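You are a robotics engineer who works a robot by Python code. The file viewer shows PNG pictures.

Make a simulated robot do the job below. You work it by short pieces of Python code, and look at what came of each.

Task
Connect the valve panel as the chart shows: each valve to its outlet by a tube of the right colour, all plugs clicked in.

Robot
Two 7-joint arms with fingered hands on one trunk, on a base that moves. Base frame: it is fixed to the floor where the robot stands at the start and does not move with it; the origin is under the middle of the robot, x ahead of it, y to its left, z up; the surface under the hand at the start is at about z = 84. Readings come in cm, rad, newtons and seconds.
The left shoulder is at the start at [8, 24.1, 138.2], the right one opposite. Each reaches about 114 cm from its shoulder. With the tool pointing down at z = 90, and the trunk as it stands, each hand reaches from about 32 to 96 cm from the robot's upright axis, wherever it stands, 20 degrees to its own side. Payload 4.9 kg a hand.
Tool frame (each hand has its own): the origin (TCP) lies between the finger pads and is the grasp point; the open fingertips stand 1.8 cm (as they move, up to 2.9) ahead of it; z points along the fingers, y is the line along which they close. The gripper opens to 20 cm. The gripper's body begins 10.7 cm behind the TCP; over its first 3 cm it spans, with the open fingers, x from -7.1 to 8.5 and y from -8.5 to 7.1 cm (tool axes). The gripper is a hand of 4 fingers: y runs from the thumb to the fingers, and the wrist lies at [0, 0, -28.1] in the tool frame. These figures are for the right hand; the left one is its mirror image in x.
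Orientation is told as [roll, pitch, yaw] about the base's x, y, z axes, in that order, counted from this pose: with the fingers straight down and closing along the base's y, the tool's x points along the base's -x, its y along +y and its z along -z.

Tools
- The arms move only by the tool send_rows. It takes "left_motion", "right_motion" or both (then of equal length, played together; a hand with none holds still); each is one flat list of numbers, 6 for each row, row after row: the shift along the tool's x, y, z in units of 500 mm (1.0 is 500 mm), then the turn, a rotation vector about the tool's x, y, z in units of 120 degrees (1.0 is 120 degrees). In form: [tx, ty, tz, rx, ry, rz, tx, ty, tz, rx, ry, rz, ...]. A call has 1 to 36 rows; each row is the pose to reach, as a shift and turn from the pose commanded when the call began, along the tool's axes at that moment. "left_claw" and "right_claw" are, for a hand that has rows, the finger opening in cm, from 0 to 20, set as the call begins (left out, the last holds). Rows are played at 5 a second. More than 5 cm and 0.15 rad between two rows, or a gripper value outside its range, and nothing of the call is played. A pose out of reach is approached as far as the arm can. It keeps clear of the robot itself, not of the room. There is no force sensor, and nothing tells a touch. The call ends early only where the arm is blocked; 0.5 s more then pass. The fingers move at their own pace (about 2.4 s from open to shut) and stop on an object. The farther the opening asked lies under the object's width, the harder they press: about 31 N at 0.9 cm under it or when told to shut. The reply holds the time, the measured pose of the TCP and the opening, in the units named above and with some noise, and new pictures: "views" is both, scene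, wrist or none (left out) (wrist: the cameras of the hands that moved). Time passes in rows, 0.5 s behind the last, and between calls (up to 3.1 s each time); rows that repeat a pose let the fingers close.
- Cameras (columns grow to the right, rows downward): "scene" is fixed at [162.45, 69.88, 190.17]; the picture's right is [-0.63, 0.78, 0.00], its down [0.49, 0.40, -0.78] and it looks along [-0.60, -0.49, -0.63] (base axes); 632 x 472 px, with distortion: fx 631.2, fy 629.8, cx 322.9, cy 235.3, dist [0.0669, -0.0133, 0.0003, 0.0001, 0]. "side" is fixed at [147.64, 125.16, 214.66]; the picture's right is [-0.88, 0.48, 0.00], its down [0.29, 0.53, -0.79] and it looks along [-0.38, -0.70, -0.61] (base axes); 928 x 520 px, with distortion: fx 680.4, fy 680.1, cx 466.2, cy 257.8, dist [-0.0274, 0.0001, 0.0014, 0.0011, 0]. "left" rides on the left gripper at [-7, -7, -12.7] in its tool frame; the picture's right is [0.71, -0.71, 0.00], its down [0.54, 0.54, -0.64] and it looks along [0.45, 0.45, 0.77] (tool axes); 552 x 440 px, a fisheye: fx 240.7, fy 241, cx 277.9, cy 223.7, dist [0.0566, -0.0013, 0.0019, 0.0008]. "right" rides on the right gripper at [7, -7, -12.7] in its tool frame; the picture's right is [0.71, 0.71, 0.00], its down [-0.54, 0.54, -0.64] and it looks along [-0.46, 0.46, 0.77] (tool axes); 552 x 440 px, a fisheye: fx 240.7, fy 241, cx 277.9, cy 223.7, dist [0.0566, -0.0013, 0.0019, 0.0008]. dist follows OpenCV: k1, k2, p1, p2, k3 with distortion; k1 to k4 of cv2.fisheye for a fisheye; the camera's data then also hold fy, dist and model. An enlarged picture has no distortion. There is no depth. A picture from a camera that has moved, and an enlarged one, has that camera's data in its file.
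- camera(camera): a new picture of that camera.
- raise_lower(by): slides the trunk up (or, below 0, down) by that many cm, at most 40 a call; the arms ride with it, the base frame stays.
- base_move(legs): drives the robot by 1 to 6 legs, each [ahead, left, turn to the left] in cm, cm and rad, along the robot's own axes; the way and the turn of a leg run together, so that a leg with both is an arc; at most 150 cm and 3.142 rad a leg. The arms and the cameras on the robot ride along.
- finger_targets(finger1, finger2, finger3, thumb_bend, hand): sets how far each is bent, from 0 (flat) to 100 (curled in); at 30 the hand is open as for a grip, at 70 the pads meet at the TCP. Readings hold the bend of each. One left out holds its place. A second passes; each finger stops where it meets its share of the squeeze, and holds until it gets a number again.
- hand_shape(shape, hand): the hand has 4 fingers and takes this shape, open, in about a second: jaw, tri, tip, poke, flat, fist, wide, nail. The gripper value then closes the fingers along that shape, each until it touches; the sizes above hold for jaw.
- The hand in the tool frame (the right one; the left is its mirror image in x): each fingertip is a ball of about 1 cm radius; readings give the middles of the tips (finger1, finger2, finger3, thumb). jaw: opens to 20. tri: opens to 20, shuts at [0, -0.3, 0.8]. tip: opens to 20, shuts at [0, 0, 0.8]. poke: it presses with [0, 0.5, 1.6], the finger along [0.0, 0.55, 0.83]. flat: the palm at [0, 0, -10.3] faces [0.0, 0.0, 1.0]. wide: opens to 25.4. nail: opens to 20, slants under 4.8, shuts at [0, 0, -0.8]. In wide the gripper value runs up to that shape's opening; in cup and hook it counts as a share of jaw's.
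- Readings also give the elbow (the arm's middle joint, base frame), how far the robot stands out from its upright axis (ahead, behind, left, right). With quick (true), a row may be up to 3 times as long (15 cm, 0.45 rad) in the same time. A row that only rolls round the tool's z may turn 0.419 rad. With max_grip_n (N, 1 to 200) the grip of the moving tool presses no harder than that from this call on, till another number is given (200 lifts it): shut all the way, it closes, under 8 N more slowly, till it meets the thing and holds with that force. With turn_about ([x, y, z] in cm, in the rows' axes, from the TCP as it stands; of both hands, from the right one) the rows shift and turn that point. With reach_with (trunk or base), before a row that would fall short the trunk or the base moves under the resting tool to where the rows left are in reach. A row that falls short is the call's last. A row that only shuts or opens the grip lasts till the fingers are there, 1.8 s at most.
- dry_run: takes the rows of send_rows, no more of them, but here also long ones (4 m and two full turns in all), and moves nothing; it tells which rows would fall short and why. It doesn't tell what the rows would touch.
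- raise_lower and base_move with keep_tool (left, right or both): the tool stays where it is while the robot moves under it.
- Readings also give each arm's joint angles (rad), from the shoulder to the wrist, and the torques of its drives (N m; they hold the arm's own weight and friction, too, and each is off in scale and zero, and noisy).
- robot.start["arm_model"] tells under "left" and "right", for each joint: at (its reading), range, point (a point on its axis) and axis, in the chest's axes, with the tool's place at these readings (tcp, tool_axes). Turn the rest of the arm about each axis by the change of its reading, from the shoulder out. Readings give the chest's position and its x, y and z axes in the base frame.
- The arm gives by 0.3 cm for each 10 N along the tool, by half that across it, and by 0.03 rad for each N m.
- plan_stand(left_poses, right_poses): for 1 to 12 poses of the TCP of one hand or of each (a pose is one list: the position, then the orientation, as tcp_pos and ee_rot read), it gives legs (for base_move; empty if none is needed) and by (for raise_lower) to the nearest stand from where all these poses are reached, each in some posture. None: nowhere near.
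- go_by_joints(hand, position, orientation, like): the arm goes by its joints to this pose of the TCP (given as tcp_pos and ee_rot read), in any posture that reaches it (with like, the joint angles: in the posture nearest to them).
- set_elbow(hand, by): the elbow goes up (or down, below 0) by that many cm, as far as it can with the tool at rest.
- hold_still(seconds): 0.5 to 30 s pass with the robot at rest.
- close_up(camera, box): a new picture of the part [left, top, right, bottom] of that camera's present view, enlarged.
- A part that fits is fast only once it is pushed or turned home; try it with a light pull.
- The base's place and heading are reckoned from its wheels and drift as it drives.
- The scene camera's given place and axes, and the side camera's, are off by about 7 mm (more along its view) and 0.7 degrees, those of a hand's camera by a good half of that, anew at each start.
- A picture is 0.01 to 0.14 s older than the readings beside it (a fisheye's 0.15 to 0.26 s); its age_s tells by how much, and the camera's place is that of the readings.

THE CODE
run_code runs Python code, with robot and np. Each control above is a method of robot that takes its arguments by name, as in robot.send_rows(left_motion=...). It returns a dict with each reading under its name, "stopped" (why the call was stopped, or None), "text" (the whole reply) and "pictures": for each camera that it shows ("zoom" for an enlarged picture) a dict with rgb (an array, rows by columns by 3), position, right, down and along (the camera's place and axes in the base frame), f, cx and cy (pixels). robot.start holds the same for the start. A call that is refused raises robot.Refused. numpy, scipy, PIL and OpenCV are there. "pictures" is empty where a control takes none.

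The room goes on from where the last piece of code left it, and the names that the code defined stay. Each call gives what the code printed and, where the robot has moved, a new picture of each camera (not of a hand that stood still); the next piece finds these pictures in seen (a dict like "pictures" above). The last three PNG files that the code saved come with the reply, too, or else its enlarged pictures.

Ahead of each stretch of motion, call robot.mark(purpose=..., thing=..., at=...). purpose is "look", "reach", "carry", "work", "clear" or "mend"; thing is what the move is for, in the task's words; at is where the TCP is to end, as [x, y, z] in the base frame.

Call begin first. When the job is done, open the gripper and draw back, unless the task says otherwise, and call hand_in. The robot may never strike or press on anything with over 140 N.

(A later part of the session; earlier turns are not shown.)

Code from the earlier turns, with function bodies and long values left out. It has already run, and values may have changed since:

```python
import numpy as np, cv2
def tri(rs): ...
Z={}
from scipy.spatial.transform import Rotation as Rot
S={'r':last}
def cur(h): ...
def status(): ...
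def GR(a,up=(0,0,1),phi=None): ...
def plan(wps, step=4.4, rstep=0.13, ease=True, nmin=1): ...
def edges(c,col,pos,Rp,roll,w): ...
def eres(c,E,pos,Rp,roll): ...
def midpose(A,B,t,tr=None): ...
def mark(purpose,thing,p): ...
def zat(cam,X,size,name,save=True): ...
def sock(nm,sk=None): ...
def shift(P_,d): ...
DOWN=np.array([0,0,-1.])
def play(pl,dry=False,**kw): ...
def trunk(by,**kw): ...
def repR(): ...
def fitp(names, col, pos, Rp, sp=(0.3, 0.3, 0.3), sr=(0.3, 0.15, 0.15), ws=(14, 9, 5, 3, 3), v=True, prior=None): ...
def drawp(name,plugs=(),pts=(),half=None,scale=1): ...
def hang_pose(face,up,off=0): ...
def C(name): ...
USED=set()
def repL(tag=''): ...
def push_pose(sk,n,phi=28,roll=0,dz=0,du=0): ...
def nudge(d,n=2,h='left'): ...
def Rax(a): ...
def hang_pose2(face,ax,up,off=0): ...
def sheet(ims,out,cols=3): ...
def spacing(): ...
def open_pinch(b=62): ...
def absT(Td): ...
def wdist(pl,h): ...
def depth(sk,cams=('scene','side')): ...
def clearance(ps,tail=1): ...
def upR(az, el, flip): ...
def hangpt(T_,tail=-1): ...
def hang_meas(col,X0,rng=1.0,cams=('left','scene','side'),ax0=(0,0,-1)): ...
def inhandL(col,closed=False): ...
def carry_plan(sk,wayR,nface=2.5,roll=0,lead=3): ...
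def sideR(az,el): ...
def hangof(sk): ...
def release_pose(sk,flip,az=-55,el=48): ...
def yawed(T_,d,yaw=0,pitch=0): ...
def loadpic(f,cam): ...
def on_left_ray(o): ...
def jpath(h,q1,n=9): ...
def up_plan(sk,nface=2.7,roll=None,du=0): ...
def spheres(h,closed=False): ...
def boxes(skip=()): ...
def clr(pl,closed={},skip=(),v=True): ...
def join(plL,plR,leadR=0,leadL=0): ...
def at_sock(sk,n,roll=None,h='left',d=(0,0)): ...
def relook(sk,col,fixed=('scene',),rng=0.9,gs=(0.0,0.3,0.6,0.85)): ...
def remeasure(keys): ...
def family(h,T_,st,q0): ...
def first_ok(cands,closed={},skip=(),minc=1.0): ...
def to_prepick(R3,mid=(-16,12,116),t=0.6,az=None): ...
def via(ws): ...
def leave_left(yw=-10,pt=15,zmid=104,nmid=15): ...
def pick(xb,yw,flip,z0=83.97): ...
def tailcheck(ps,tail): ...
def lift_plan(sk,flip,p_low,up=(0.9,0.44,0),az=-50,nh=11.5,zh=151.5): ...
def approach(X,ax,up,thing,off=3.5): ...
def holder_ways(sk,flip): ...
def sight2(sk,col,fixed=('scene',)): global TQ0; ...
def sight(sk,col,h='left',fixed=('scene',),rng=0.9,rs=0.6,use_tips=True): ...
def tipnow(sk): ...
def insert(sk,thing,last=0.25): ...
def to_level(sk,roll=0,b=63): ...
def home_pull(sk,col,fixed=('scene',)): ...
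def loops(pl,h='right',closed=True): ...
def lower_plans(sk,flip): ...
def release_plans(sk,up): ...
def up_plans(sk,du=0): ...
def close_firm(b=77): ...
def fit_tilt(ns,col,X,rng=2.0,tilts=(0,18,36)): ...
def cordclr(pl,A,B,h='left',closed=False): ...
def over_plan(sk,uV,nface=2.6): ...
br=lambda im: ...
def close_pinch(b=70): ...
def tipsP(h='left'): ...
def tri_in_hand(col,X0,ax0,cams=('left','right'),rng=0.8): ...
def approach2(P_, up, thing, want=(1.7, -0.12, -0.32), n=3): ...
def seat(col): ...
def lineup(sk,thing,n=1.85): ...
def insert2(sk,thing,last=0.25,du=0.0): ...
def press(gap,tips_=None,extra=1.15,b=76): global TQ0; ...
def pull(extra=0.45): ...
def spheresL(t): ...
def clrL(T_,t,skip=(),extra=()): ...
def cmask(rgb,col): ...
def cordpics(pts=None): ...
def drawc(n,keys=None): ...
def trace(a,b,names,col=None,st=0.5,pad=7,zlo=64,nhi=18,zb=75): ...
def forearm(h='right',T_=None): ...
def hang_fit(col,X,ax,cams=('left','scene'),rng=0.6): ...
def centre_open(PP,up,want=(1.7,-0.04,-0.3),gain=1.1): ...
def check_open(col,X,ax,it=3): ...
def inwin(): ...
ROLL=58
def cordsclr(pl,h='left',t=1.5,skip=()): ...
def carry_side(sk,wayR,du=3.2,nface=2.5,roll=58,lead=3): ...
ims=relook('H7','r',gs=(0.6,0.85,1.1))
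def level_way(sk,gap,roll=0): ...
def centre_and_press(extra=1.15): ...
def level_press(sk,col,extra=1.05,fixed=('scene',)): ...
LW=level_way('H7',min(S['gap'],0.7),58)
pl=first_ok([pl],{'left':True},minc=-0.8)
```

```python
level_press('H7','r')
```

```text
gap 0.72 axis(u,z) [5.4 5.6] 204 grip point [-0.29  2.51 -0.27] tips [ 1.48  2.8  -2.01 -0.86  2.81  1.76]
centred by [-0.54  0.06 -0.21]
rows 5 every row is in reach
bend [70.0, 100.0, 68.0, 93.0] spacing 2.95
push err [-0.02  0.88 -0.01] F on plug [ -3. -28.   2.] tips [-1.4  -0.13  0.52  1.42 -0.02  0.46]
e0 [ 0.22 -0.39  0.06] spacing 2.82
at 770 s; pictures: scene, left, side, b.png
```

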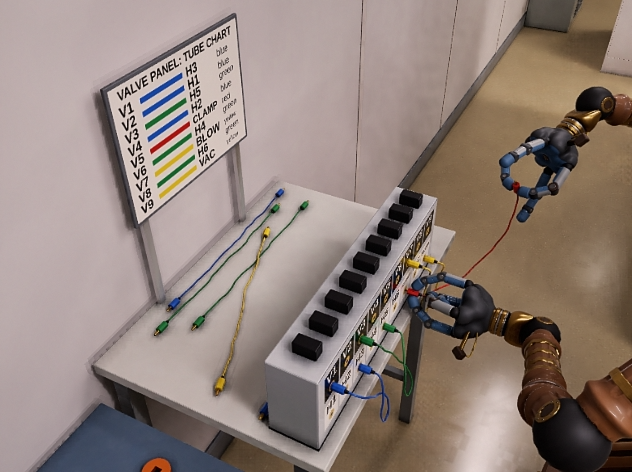

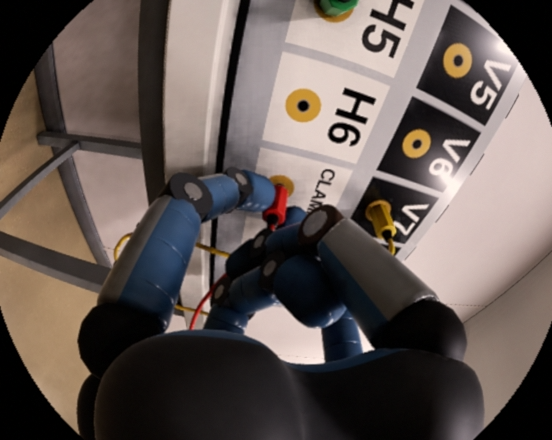

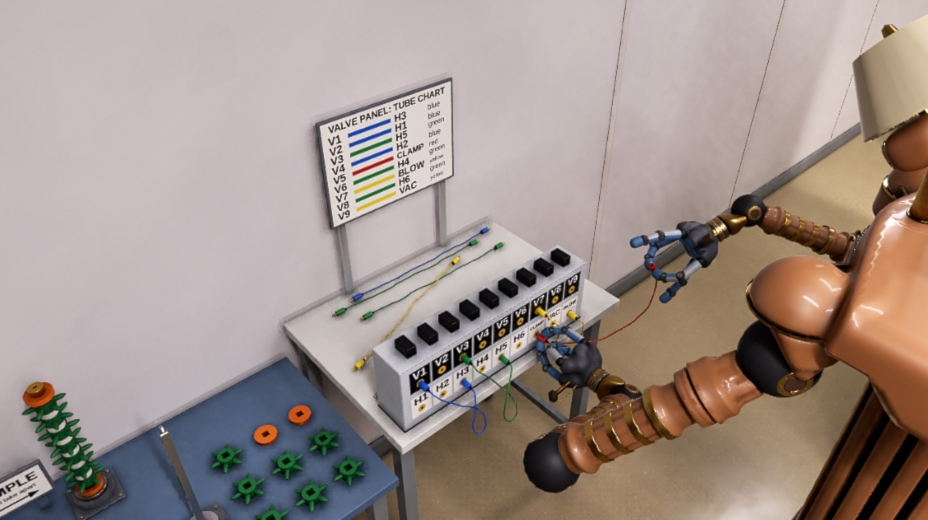

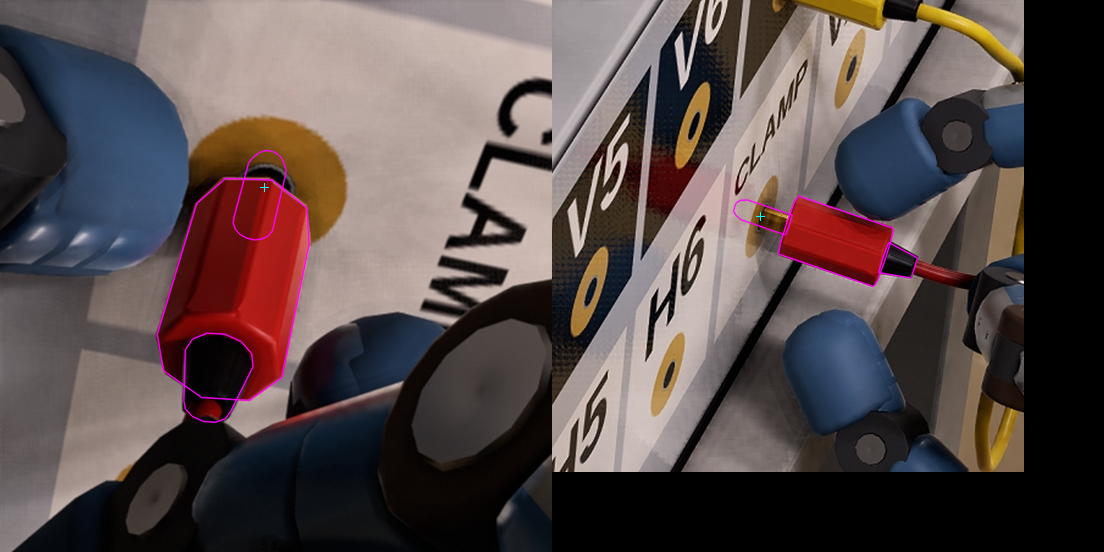

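```python
def home_pull(sk,col,fixed=('scene',)):
    ims=relook(sk,col,gs=(0,0.3),fixed=fixed); repL(); sheet(ims,'b',2)
    if S['gap']<0.11: pull(0.4)
home_pull('H7','r')
```

```text
gap -0.06 axis(u,z) [ 1.3 -0. ] 43 grip point [-0.03  1.74  0.  ] tips [ 0.62  2.39 -1.22 -0.95  2.44  1.12]
 err [-0.02  0.88 -0.01] F on plug [ -3. -28.   2.] tips [-1.4  -0.13  0.52  1.42 -0.02  0.46]
pull 1.67 err [-0.01 -0.35 -0.07] F on plug [0. 3. 2.] tips [-1.52 -0.05  0.57  1.41  0.13  0.52]
spacing 2.94
at 771 s; pictures: scene, left, side, b.png
```

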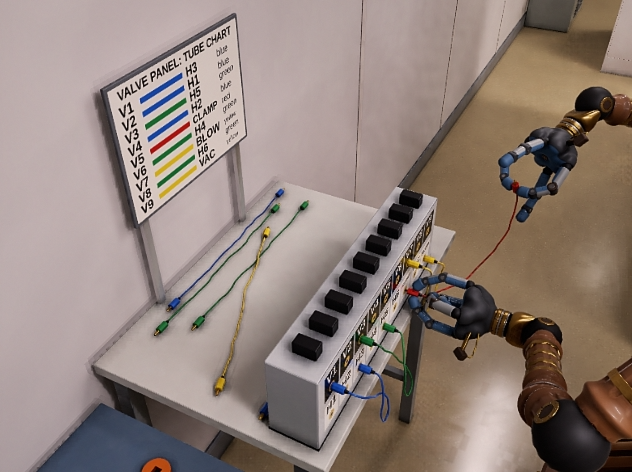

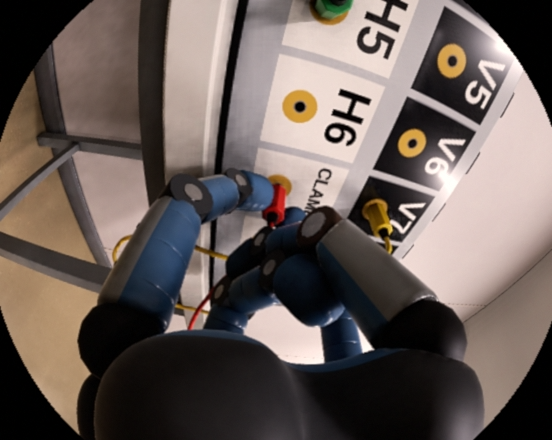

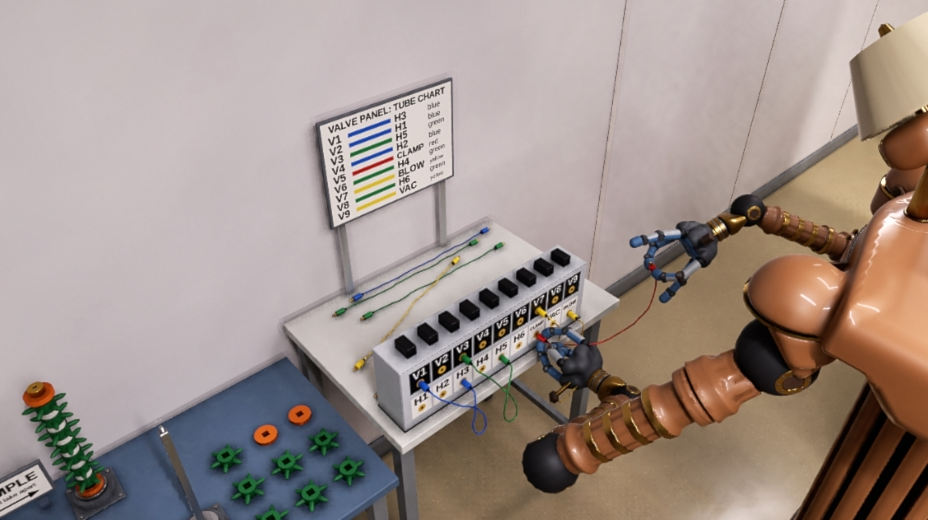

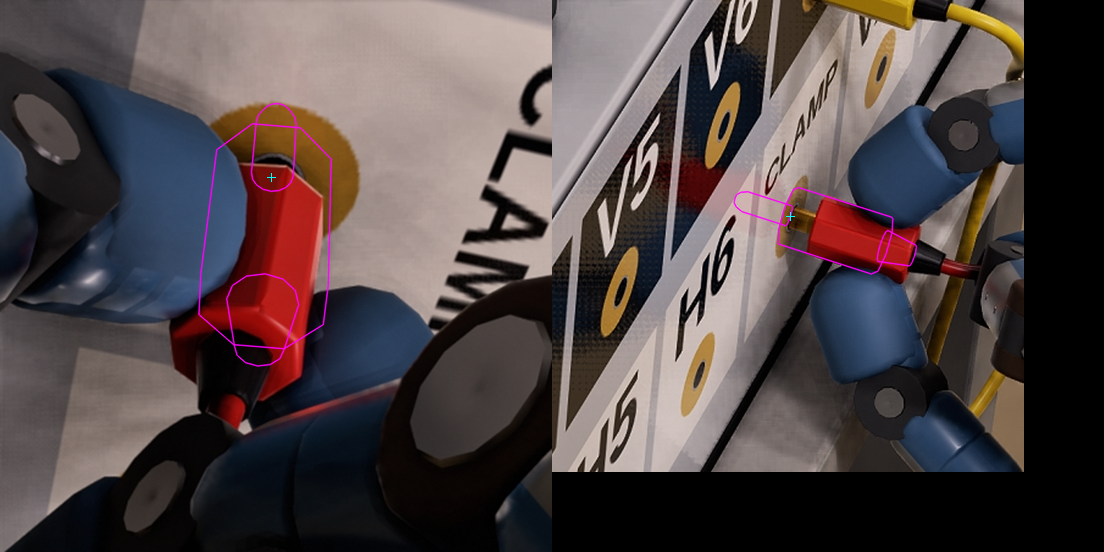

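```python
ims=relook('H7','r',gs=(0.3,0.6,0.85,1.1)); zat('right',sock('H7')+[0,3,0],92,'a3',0); sheet(ims+[Z['a3']['rgb']],'b',3); repL()
```

```text
gap 0.69 axis(u,z) [2.9 0.8] 127 grip point [-0.17  2.49 -0.09] tips [ 0.8   2.64 -1.25 -0.89  2.69  1.15]
 err [-0.01 -0.35 -0.07] F on plug [0. 3. 2.] tips [-1.52 -0.05  0.57  1.41  0.13  0.52]
at 771 s; pictures: b.png
```

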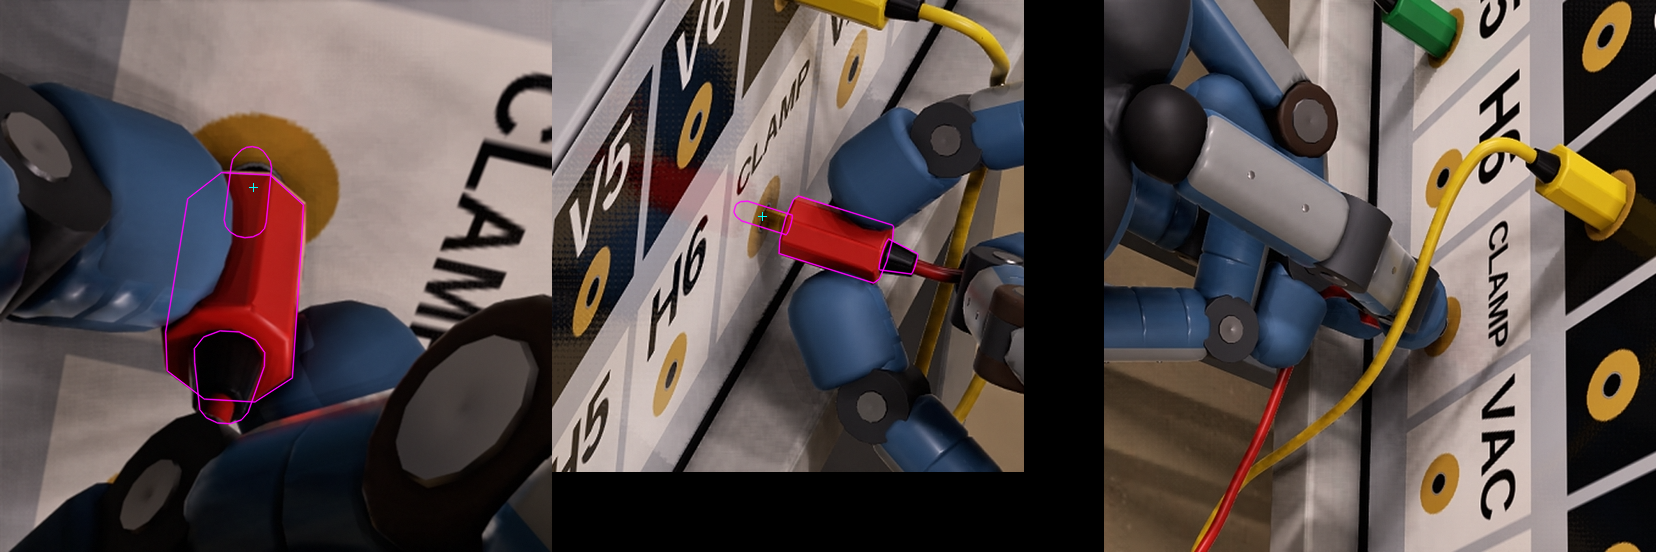

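```python
mark('work','red tube',sock('H7')+[0,2.8,0])
T_=cur('left'); play({'left':[shift(T_,d) for d in ([0.2,-0.1,0.1],[0.26,-0.4,0.12],[0.26,-0.75,0.12],[0.26,-1.05,0.12])]}); repL('push'); print(spacing())
```

```text
push err [-0.11  0.21  0.09] F on plug [  0. -13.   3.] tips [-1.41  0.1   0.6   1.43  0.06  0.48]
2.842815505797026
at 773 s; pictures: scene, left, side
```

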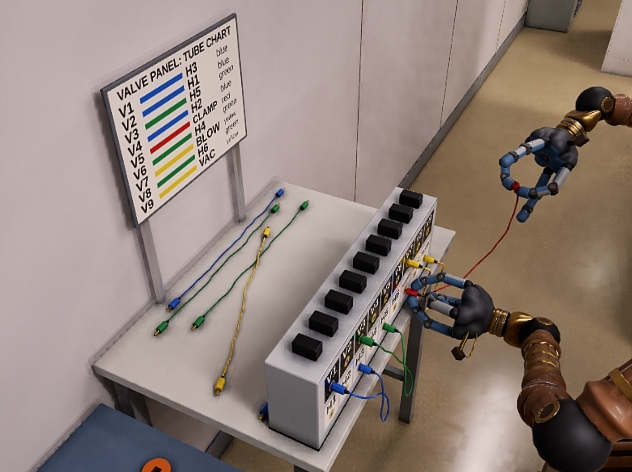

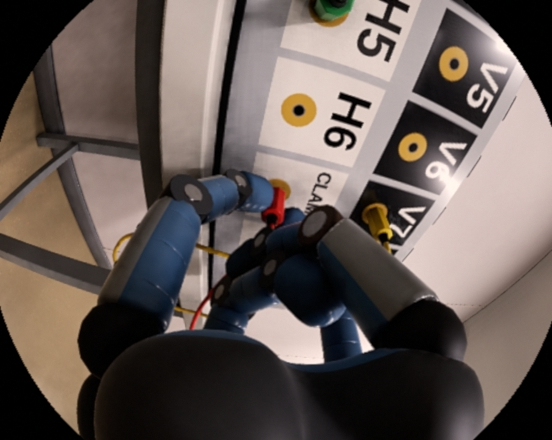

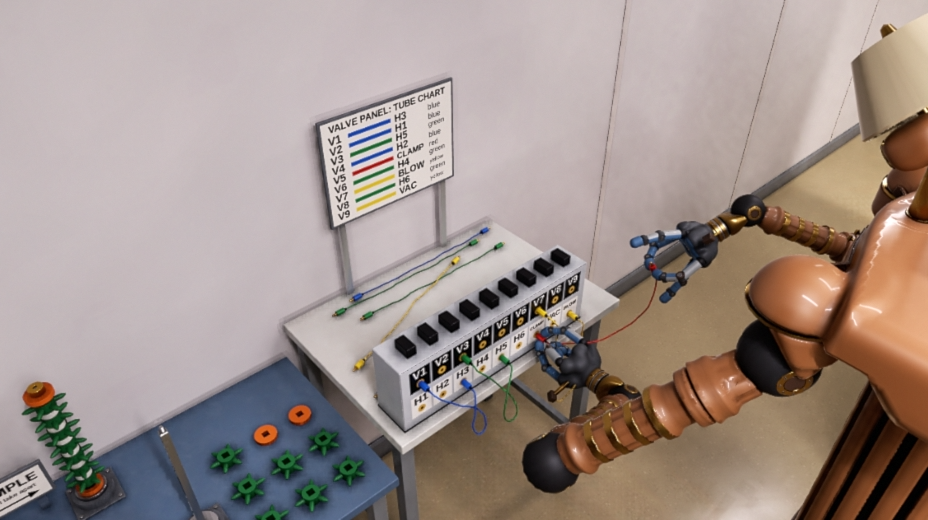

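```python
ims=relook('H7','r',gs=(0,0.3,0.6)); sheet(ims,'b',3)
```

```text
gap 0.49 axis(u,z) [ 1.6 -0.1] 125 grip point [-0.09  2.29 -0.06] tips [ 0.78  2.27 -1.18 -0.68  2.37  1.26]
at 773 s; pictures: b.png
```

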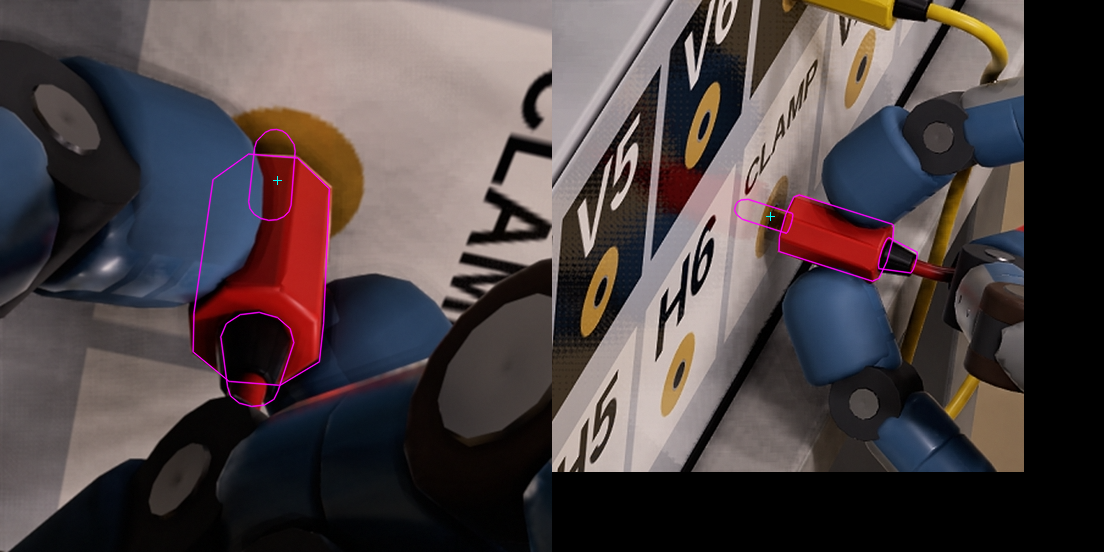

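```python
T_=cur('left'); play({'left':[shift(T_,d) for d in ([0.07,-0.25,0.02],[0.1,-0.55,0.03],[0.1,-0.8,0.03])]}); repL('push'); print(spacing())
```

```text
push err [-0.05  0.5   0.23] F on plug [  1. -18.   2.] tips [-1.43  0.14  0.52  1.44  0.18  0.53]
2.870296151967598
at 774 s; pictures: scene, left, side
```

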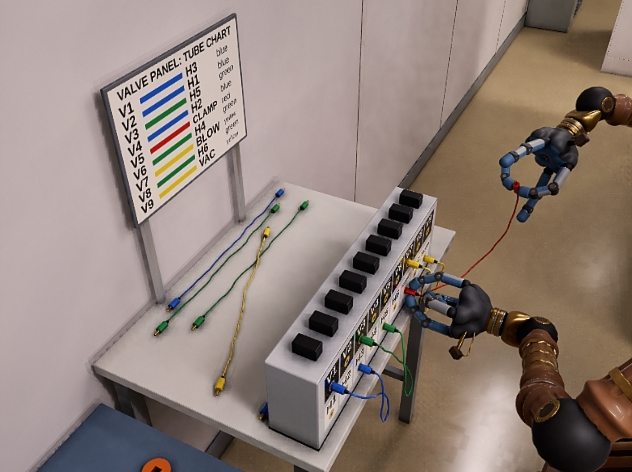

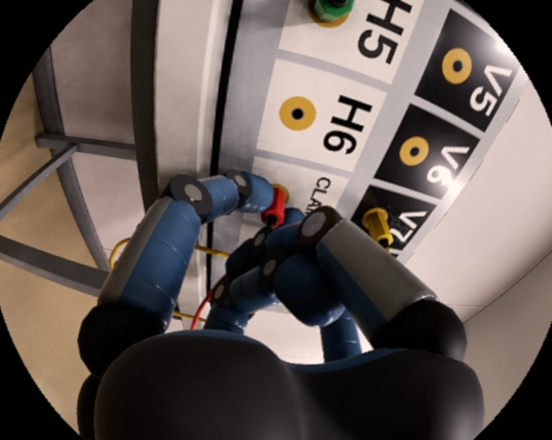

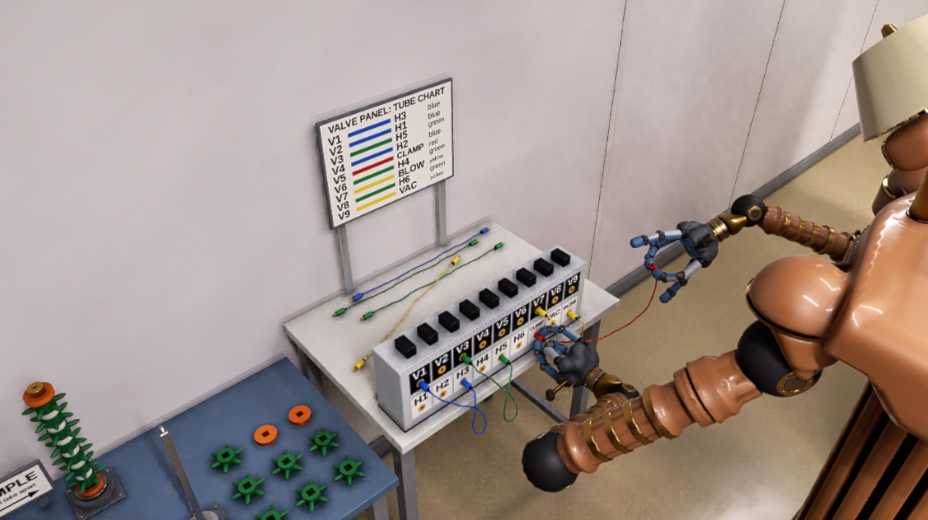

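```python
def home_pull(sk,col,fixed=('scene',)):
    ims=relook(sk,col,gs=(0,0.3,0.6),fixed=fixed); repL(); sheet(ims,'b',2)
    if S['gap']<0.11: pull(0.4)
home_pull('H7','r')
```

```text
gap 0.04 axis(u,z) [ 0.6 -0.5] 117 grip point [-0.    1.84  0.  ] tips [ 0.85  1.82 -1.14 -0.7   1.8   1.27]
 err [-0.05  0.5   0.23] F on plug [  1. -18.   2.] tips [-1.43  0.14  0.52  1.44  0.18  0.53]
pull 1.29 err [ 0.02 -0.38 -0.04] F on plug [2. 4. 2.] tips [-1.37  0.06  0.67  1.55  0.24  0.52]
spacing 2.93
at 776 s; pictures: scene, side, b.png
```

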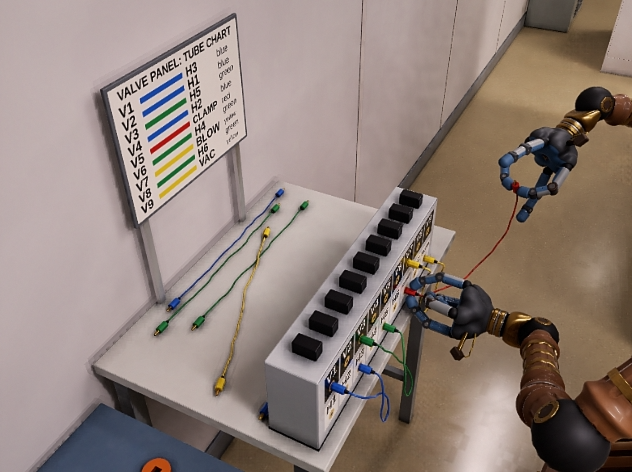

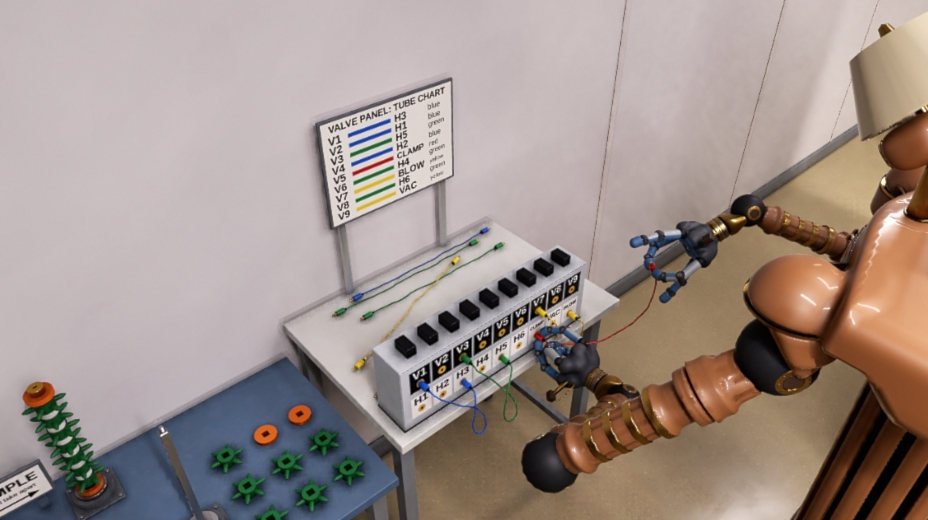

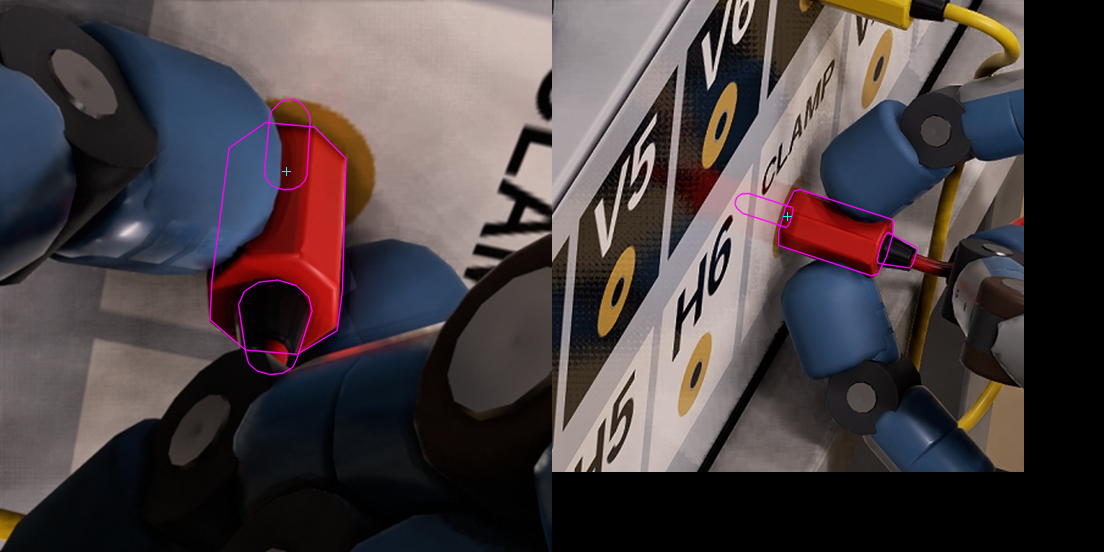

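```python
ims=depth('H7',('scene',))
USED.add('H7')
def lower_plans2(sk,flip,dz=0):
    # dz: the trunk will sink by this much afterwards
    u=sock(sk)[0]; TL=cur('left'); TR=cur('right')
    for az,el in ((-60,48),(-45,48)):
        Trel=shift(release_pose(sk,flip,az,el),[0,1.2,dz])
        for yw,pt in ((-10,15),(0,10)):
            Lw=(np.array([u+23,19,65.]),GR(DOWN,[0.85,0.53,0]))
            wL=[yawed(TL,[0.3,9.5,0.5],yw,pt),(np.array([u+9,19,min(95.,TL[0][2]-1)]),GR([0.0,-0.6,-0.8],(1,0.1,0.1))),(np.array([u+20,20,75.]),midpose((0,GR(DOWN,[1,0.1,0])),Lw,0.7)[1]),Lw]
            wR=[(TR[0]+[1,1.5,-6],midpose(TR,Trel,0.08)[1]),(np.array([u-16,22,80.]),midpose(TR,Trel,0.45)[1]),(np.array([u-9,18.5,60.]),midpose(TR,Trel,0.92)[1]),Trel]
            yield plan(dict(left=wL,right=wR),rstep=0.14)
pl=first_ok(lower_plans2('H7',True,8.5),{'right':True},skip=('H7',),minc=-0.3)
if pl: cordsclr(pl,t=2.9); cordsclr(pl,'right'); print(wdist(pl,'left').min(),wdist(pl,'right').min(),pl['right'][-1][0])
```

```text
H7 ['scene gap 0.04 ax [-0.   0.4] n41']
rows 23 every row is in reach
left table 1.1 (row 0, at [-4.   0.   0.9]); V7 2.8 (row 0, at [ 6.   0.  -1.2]); panel 3.0 (row 0, at [4.  0.  0.9])
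right legR 12.3 (row 18, at [-12.6   0.   -1. ]); table 13.6 (row 22, at [  0.   4. -13.]); H9 14.7 (row 11, at [ 0.   6.3 -4.6])
hands 9.8 (row 22)
candidate 0
left to cords: ['V7 [(0, 1.1), (1, 1.7)] at [-4.9  0.  -1.2]']
right to cords: []
44.0 42.0 [-9.06  8.94 54.76]
at 776 s; pictures: scene, side, 1132_zoom.png
```

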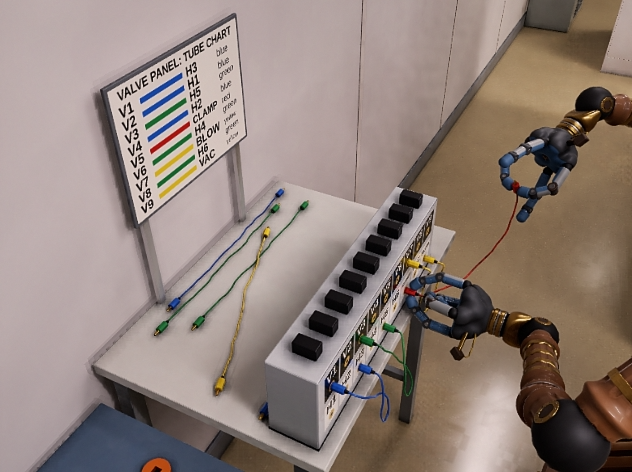

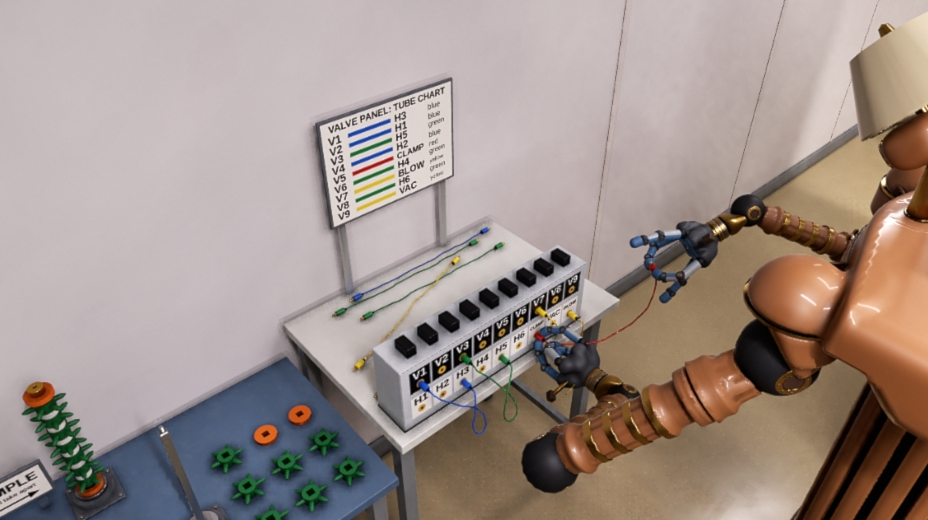

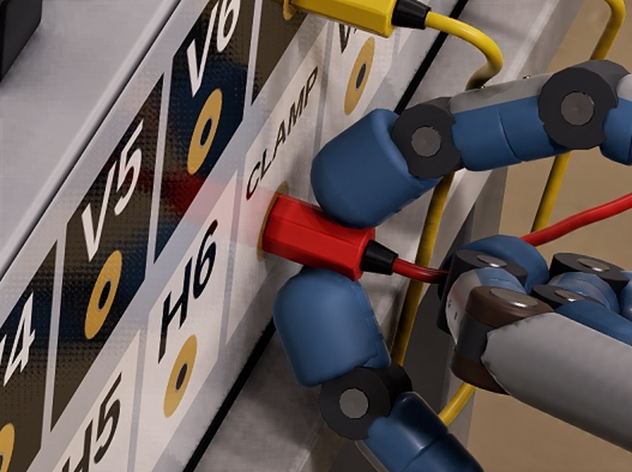

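```python
mark('carry','red tube',pl['right'][-1][0]-[0,0,8.5]); open_pinch(63); r=play(pl); status(); repR()
if not r.get('stopped'): trunk(-8.5); status()
```

```text
bend [63.0, 100.0, 63.0, 93.0] spacing 5.51
t 783.8 base [-22.59  71.27] -90.4 chest z 138.14
left tcp [10.35 18.76 64.95] err [ 0.13 -0.24 -0.05] [ 0.01  0.2  -0.05] elbow [ 39.2   52.18 117.  ] q [ 1.35  1.15 -2.53  1.46 -0.02  0.36  0.74] bend [63.0, 100.0, 63.0, 93.0]
right tcp [-8.93  8.8  54.67] err [ 0.12 -0.14 -0.09] [ 0.06 -0.1  -0.2 ] elbow [-33.86  58.2   95.7 ] q [ 1.64 -0.27 -1.92  1.06 -0.08 -0.44 -0.26] bend [26.0, 74.0, 26.0, 63.0]
tcp [-8.93  8.8  54.67] err [ 0.12 -0.14 -0.09] tips z [54.24 56.31 54.12 54.38] [-0.03  1.48 -0.87 -0.01 -1.43 -0.9 ] open 1.28 tq [ -0.95 -14.92  -3.57  12.07   0.09   1.5    0.07]
t 785.4 base [-22.59  71.27] -90.4 chest z 129.56
left tcp [10.35 18.74 56.61] err [0. 0. 0.] [0. 0. 0.] elbow [ 39.48  52.11 108.22] q [ 1.36  1.15 -2.53  1.46 -0.04  0.36  0.76] bend [63.0, 100.0, 63.0, 93.0]
right tcp [-8.87  8.83 46.2 ] err [0. 0. 0.] [0. 0. 0.] elbow [-33.26  58.21  87.33] q [ 1.63 -0.28 -1.89  1.06 -0.08 -0.45 -0.29] bend [26.0, 74.0, 26.0, 63.0]
at 786 s; pictures: scene, right, left, side
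```

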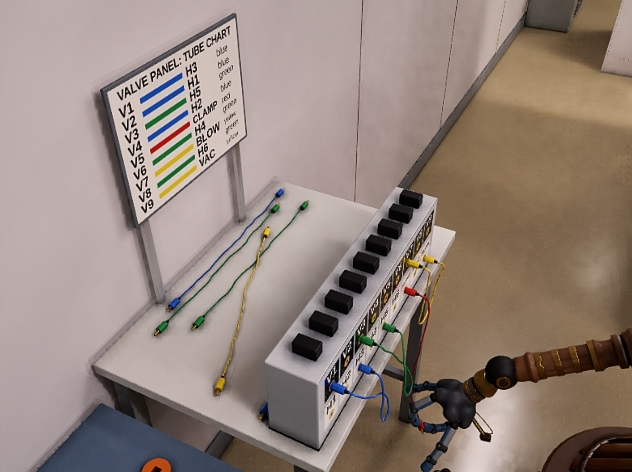

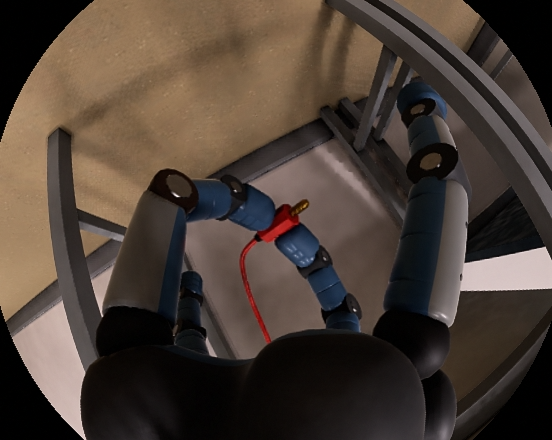

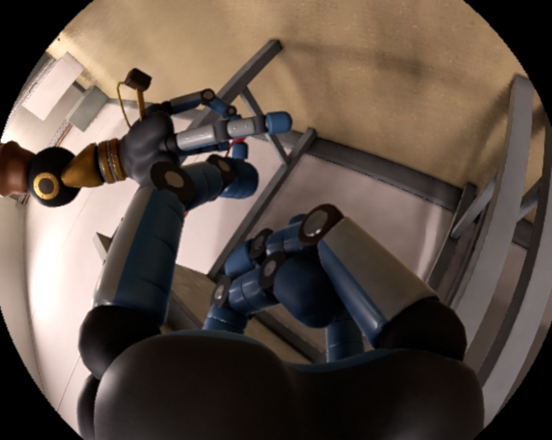

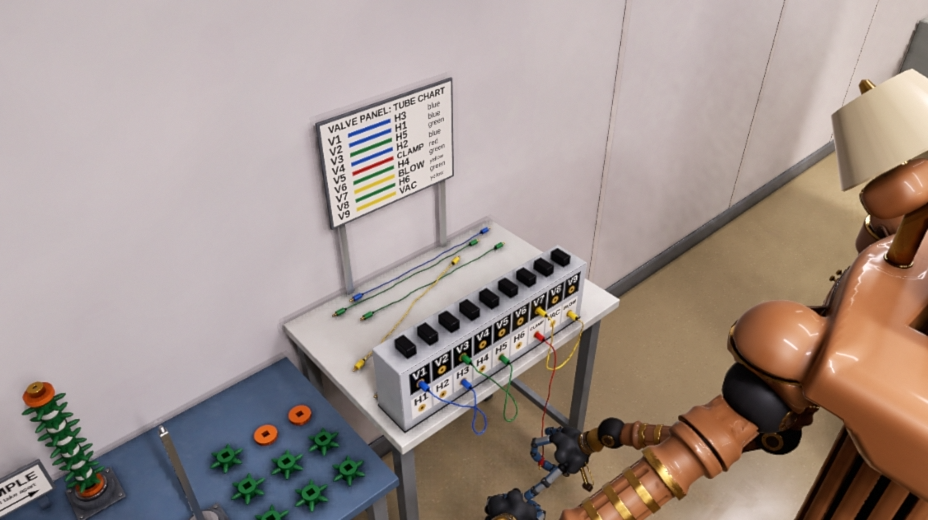

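```python
def release_plans(sk,up):
    u,_,z=sock(sk); T0=cur('right'); zt=T0[1][:,2]; HG=hangof(sk)+[0,1.5,0]
    for P2,R2 in (((u-26,16,z-31.5),upR(-22,32,True)),((u-24,17,z-33.5),upR(-35,35,True))):
        plR=[T0]*3+plan({'right':[(T0[0]-zt*4+[0,1,-1],T0[1]),(np.array([u-14,14,z-38.5]),midpose(T0,(0,R2),0.4)[1]),(np.array(P2,float),R2)]},rstep=0.14)['right']
        plL=plan({'left':[hang_pose(HG,up,7.5)]},step=3.0)['left']
        yield join(plL,plR,leadR=max(7,len(plR)-len(plL)))
UPH=np.array([0.8,0.6,0]); pl=first_ok(release_plans('H7',UPH))
if pl: cordsclr(pl,'right'); mark('reach','red tube',hangof('H7')+[0,2,2]); play(pl,right_claw=4.0); status()
```

```text
rows 16 every row is in reach
left legL 16.9 (row 0, at [ 7.3  0.  -4.5]); table 19.9 (row 0, at [  0.   4. -13.]); blue 20.1 (row 0, at [  4.   0. -13.])
right legR 7.9 (row 6, at [-14.6   0.   -1. ]); table 13.0 (row 14, at [14.6  0.  -1. ]); panel 17.9 (row 14, at [14.6  0.  -1. ])
hands 7.4 (row 3)
candidate 0
right to cords: []
t 791.4 base [-22.59  71.27] -90.4 chest z 129.75
left tcp [-6.27 10.7  42.57] err [-0.05  0.09 -0.1 ] [ 0.12 -0.06  0.18] elbow [22.12 45.63 94.14] q [ 1.    0.71 -2.26  0.96 -0.02  0.3   0.71] bend [63.0, 100.0, 63.0, 93.0]
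right tcp [-38.76  16.2   57.57] err [0.02 0.2  0.01] [-0.09  0.11  0.03] elbow [-72.65  59.78  92.8 ] q [ 1.55  0.66 -2.14  1.45  1.81 -0.69 -0.03] bend [0.0, 68.0, 0.0, 57.0]
at 792 s; pictures: scene, right, left, side
```

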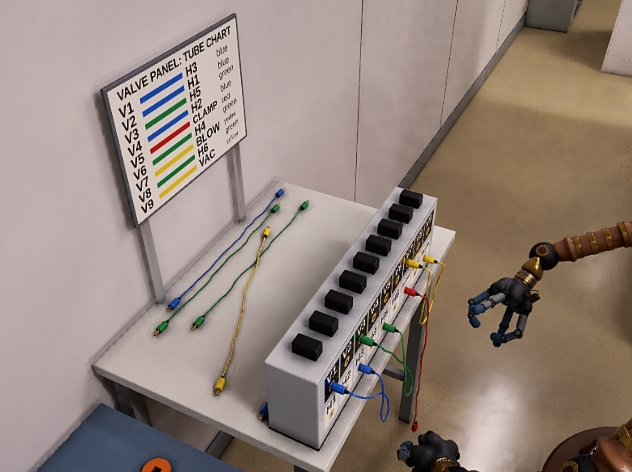

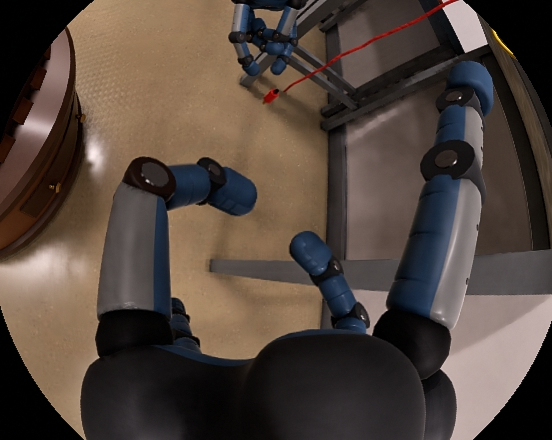

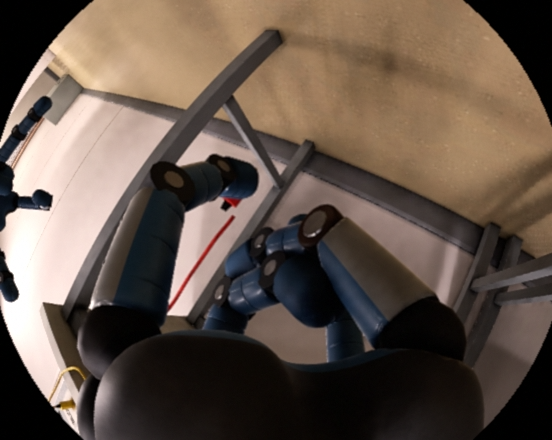

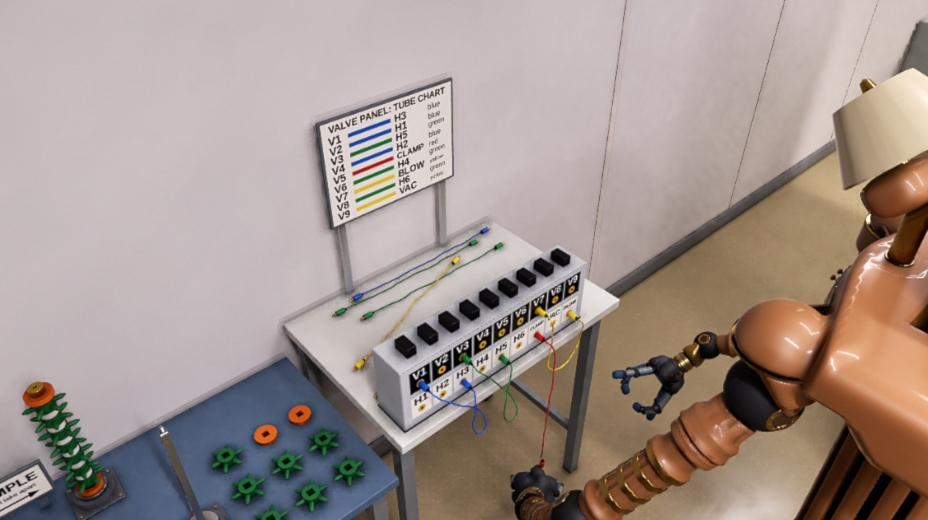

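```python
def locate(col,HG,cams=('left','right'),rng=4.0):
    zat('right',HG,92,'wright',0); f=fit_tilt(['wright'],col,HG,rng=rng,tilts=(0,15,30)); zat('left',f[0],120,'wleft',0)
    c=C('wright')['position']; d=(f[0]-c)/np.linalg.norm(f[0]-c); best=[]
    for s in np.arange(-5,5.1,1.0):
        p,R_=fitp(['wleft'],col,f[0]+d*s,f[1],sp=(.4,.4,.4),sr=(.3,.1,.1),ws=(14,8,4,3),v=False); best.append(((np.abs(eres(C('wleft'),edges(C('wleft'),col,p,R_,0,3)[0],p,R_,0))<1.3).sum(),p,R_))
    sc,p,R_=max(best,key=lambda b:b[0]); cl=C('wleft')['position']; X,e=tri([(c,d),(cl,(p-cl)/np.linalg.norm(p-cl))]); print('left',sc,p,R_[:,0],'tri',X,np.round(e,2))
    sheet([br(drawp('wleft',[(p,R_)],half=236)),br(drawp('wright',[f],half=236))],'a',2); return X,(f[1][:,0]+R_[:,0])/2
X,ax=locate('r',hangof('H7')+[0,2,0])
```

```text
54 [-13.97   5.41  39.69] [-0.05 -0.07 -1.  ]
51 [-14.     5.42  39.71] [-0.03 -0.08 -1.  ]
43 [-14.04   5.43  39.55] [-0.23  0.04 -0.97]
43 [-14.03   5.4   39.57] [-0.18 -0.01 -0.98]
left 19 [-14.65   5.88  40.49] [-0.04 -0.07 -1.  ] tri [-14.67   5.89  40.47] [0.02 0.02]
at 796 s; pictures: a.png
```

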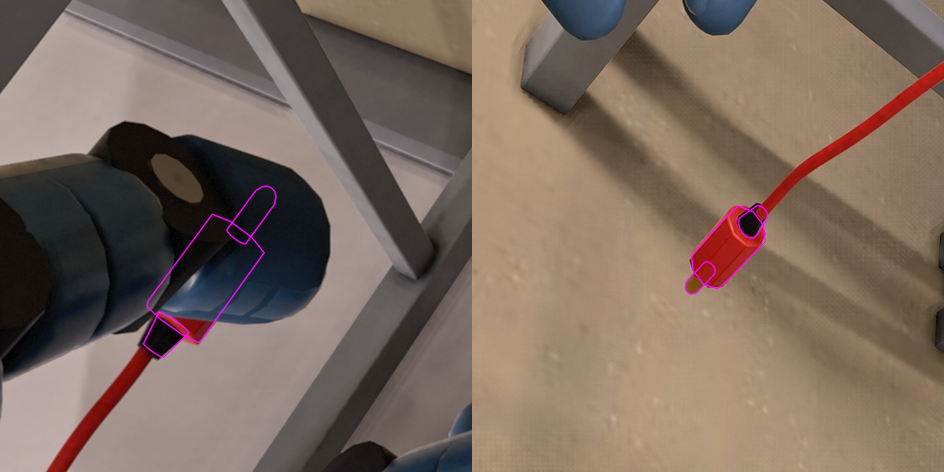

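```python
def flat_az(ns,col,X,ax):
    res=[]
    for ro in range(0,45,8):
        R0_=Rax(ax)@Rot.from_euler('x',np.radians(ro)).as_matrix(); sc=0; az=[]
        for n in ns:
            p,R_=fitp([n],col,X,R0_,sp=(.3,.3,.3),sr=(.12,.05,.05),ws=(6,4,3),v=False); E=edges(C(n),col,p,R_,0,3)[0]; sc+=np.exp(-0.5*(eres(C(n),E,p,R_,0)/0.7)**2).sum(); az.append(np.degrees(np.arctan2(R_[1,1],R_[0,1]))%45)
        res.append((round(float(sc),1),np.round(az).tolist()))
    print(sorted(res,reverse=True)); return max(res)[1][0]
zat('scene',X,60,'wscene',0)
az=flat_az(['wright','wscene'],'r',X,ax)
az=az+45 if az<22 else az
UPH=np.array([np.cos(np.radians(az)),np.sin(np.radians(az)),0]); Th=hang_pose2(X,ax,UPH,2.5); pl=plan({'left':[Th]},step=2.6); print(az,wdist(pl,'left')); pl=first_ok([pl])
if pl: mark('reach','red tube',hang_pose2(X,ax,UPH,0)[0]); play(pl); status()
```

```text
[(109.4, [19.0, 23.0]), (98.5, [26.0, 28.0]), (89.6, [17.0, 15.0]), (77.4, [11.0, 5.0]), (76.0, [3.0, 43.0]), (67.4, [34.0, 37.0])]
64.0 [80. 79. 79. 79. 79.]
rows 5 every row is in reach
left legR 22.0 (row 4, at [-4.   0.   0.9]); table 24.4 (row 0, at [  0.   0. -28.]); legL 25.8 (row 0, at [  4.   0. -13.])
candidate 0
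t 798.0 base [-22.59  71.27] -90.4 chest z 129.58
left tcp [-13.19   8.74  42.34] err [-0.02 -0.17 -0.18] [ 0.19 -0.12 -0.13] elbow [ 9.78 58.08 85.96] q [ 1.45  0.24 -2.05  1.04 -0.15  0.02  0.42] bend [63.0, 100.0, 63.0, 93.0]
right tcp [-38.77  16.18  57.56] err [0.02 0.18 0.  ] [-0.09  0.11  0.03] elbow [-72.51  59.42  92.67] q [ 1.55  0.66 -2.13  1.45  1.81 -0.69 -0.03] bend [0.0, 68.0, 0.0, 57.0]
at 798 s; pictures: scene, left, side, 1144_zoom.png
```

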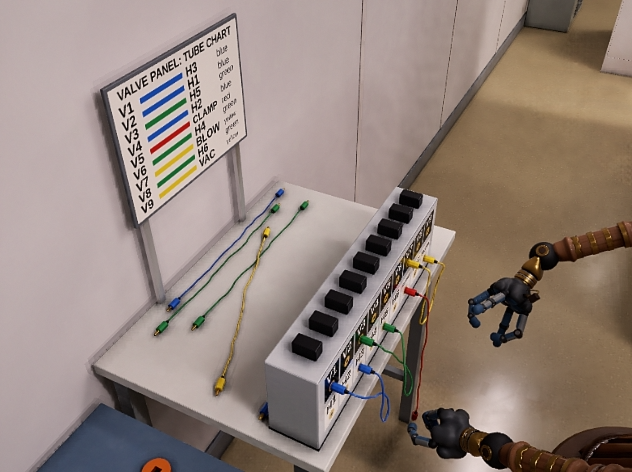

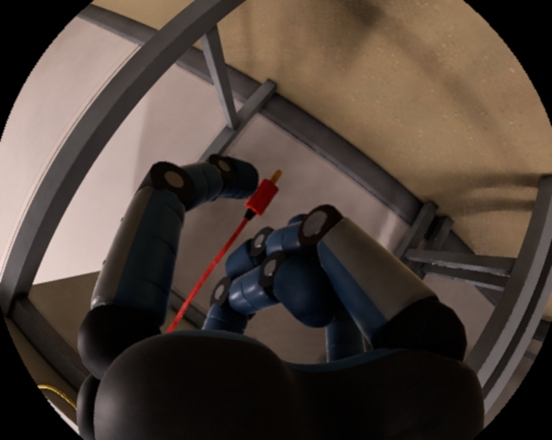

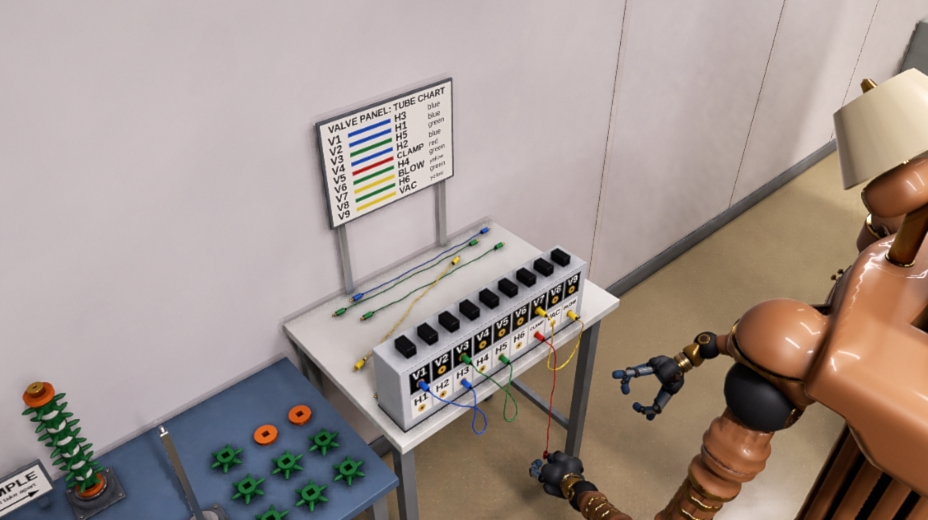

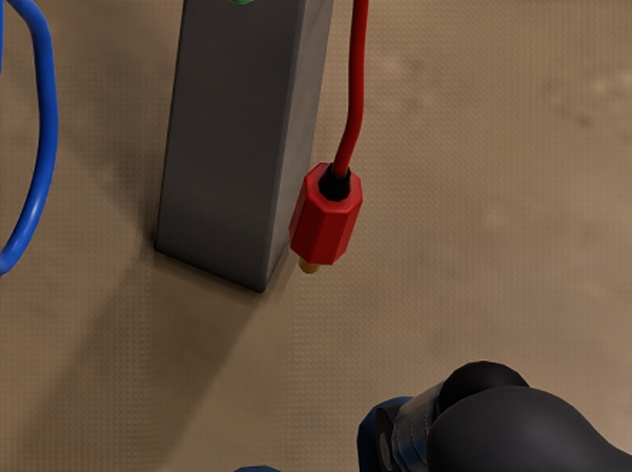

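```python
PP=check_open('r',X,ax); c=C('wleft')['position']; d=(PP[0]-c)/np.linalg.norm(PP[0]-c); cr=C('wright')['position']; Xt,e=tri([(c,d),(cr,(X-cr)/np.linalg.norm(X-cr))]); print('tri',Xt,e,'left-only minus tri along the ray',(PP[0]-Xt)@d, 'az',np.degrees(np.arctan2(PP[1][1,1],PP[1][0,1]))%45)
```

```text
left face from pinch (ax,left,up) [ 1.52  0.14 -2.64] axis left/up deg [-1.3 -2.3]
[-14.86   5.68  40.52] flats off by -9 [(154, 0.0), (152, 0.0), (154, 0.0)]
tri [-14.81   5.99  40.59] [0.02703779928234631, 0.027037799282346467] left-only minus tri along the ray 0.3203693733718937 az 27.512181517680602
at 798 s; pictures: a.png
```

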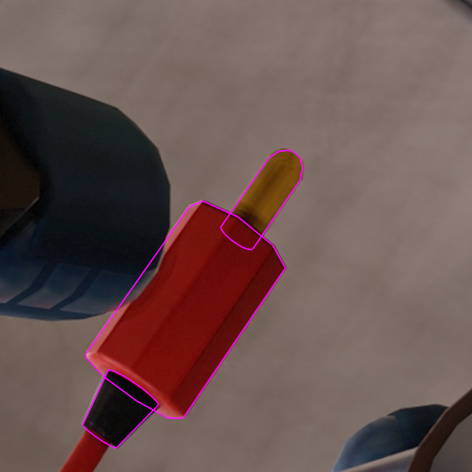

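```python
UPH=np.array([np.cos(np.radians(69)),np.sin(np.radians(69)),0]); approach2(PP,UPH,'red tube',want=(1.72,-0.05,-0.27))
```

```text
rows 3 every row is in reach
left legR 19.5 (row 2, at [-6.   0.  -1.2]); table 26.3 (row 2, at [  0.   4. -13.]); panel 31.0 (row 2, at [  0.   4. -13.])
candidate 0
t 799.8 base [-22.59  71.27] -90.4 chest z 129.58
left tcp [-14.47   7.14  42.67] err [-0.01  0.11 -0.18] [-0.09 -0.24  0.01] elbow [ 3.69 59.17 84.79] q [ 1.58  0.09 -1.97  0.99 -0.24  0.06  0.33] bend [63.0, 100.0, 63.0, 93.0]
right tcp [-38.78  16.18  57.56] err [0.01 0.18 0.  ] [-0.09  0.11  0.03] elbow [-72.51  59.42  92.67] q [ 1.55  0.66 -2.13  1.45  1.81 -0.69 -0.03] bend [0.0, 68.0, 0.0, 57.0]
at 800 s; pictures: scene, left, side
```

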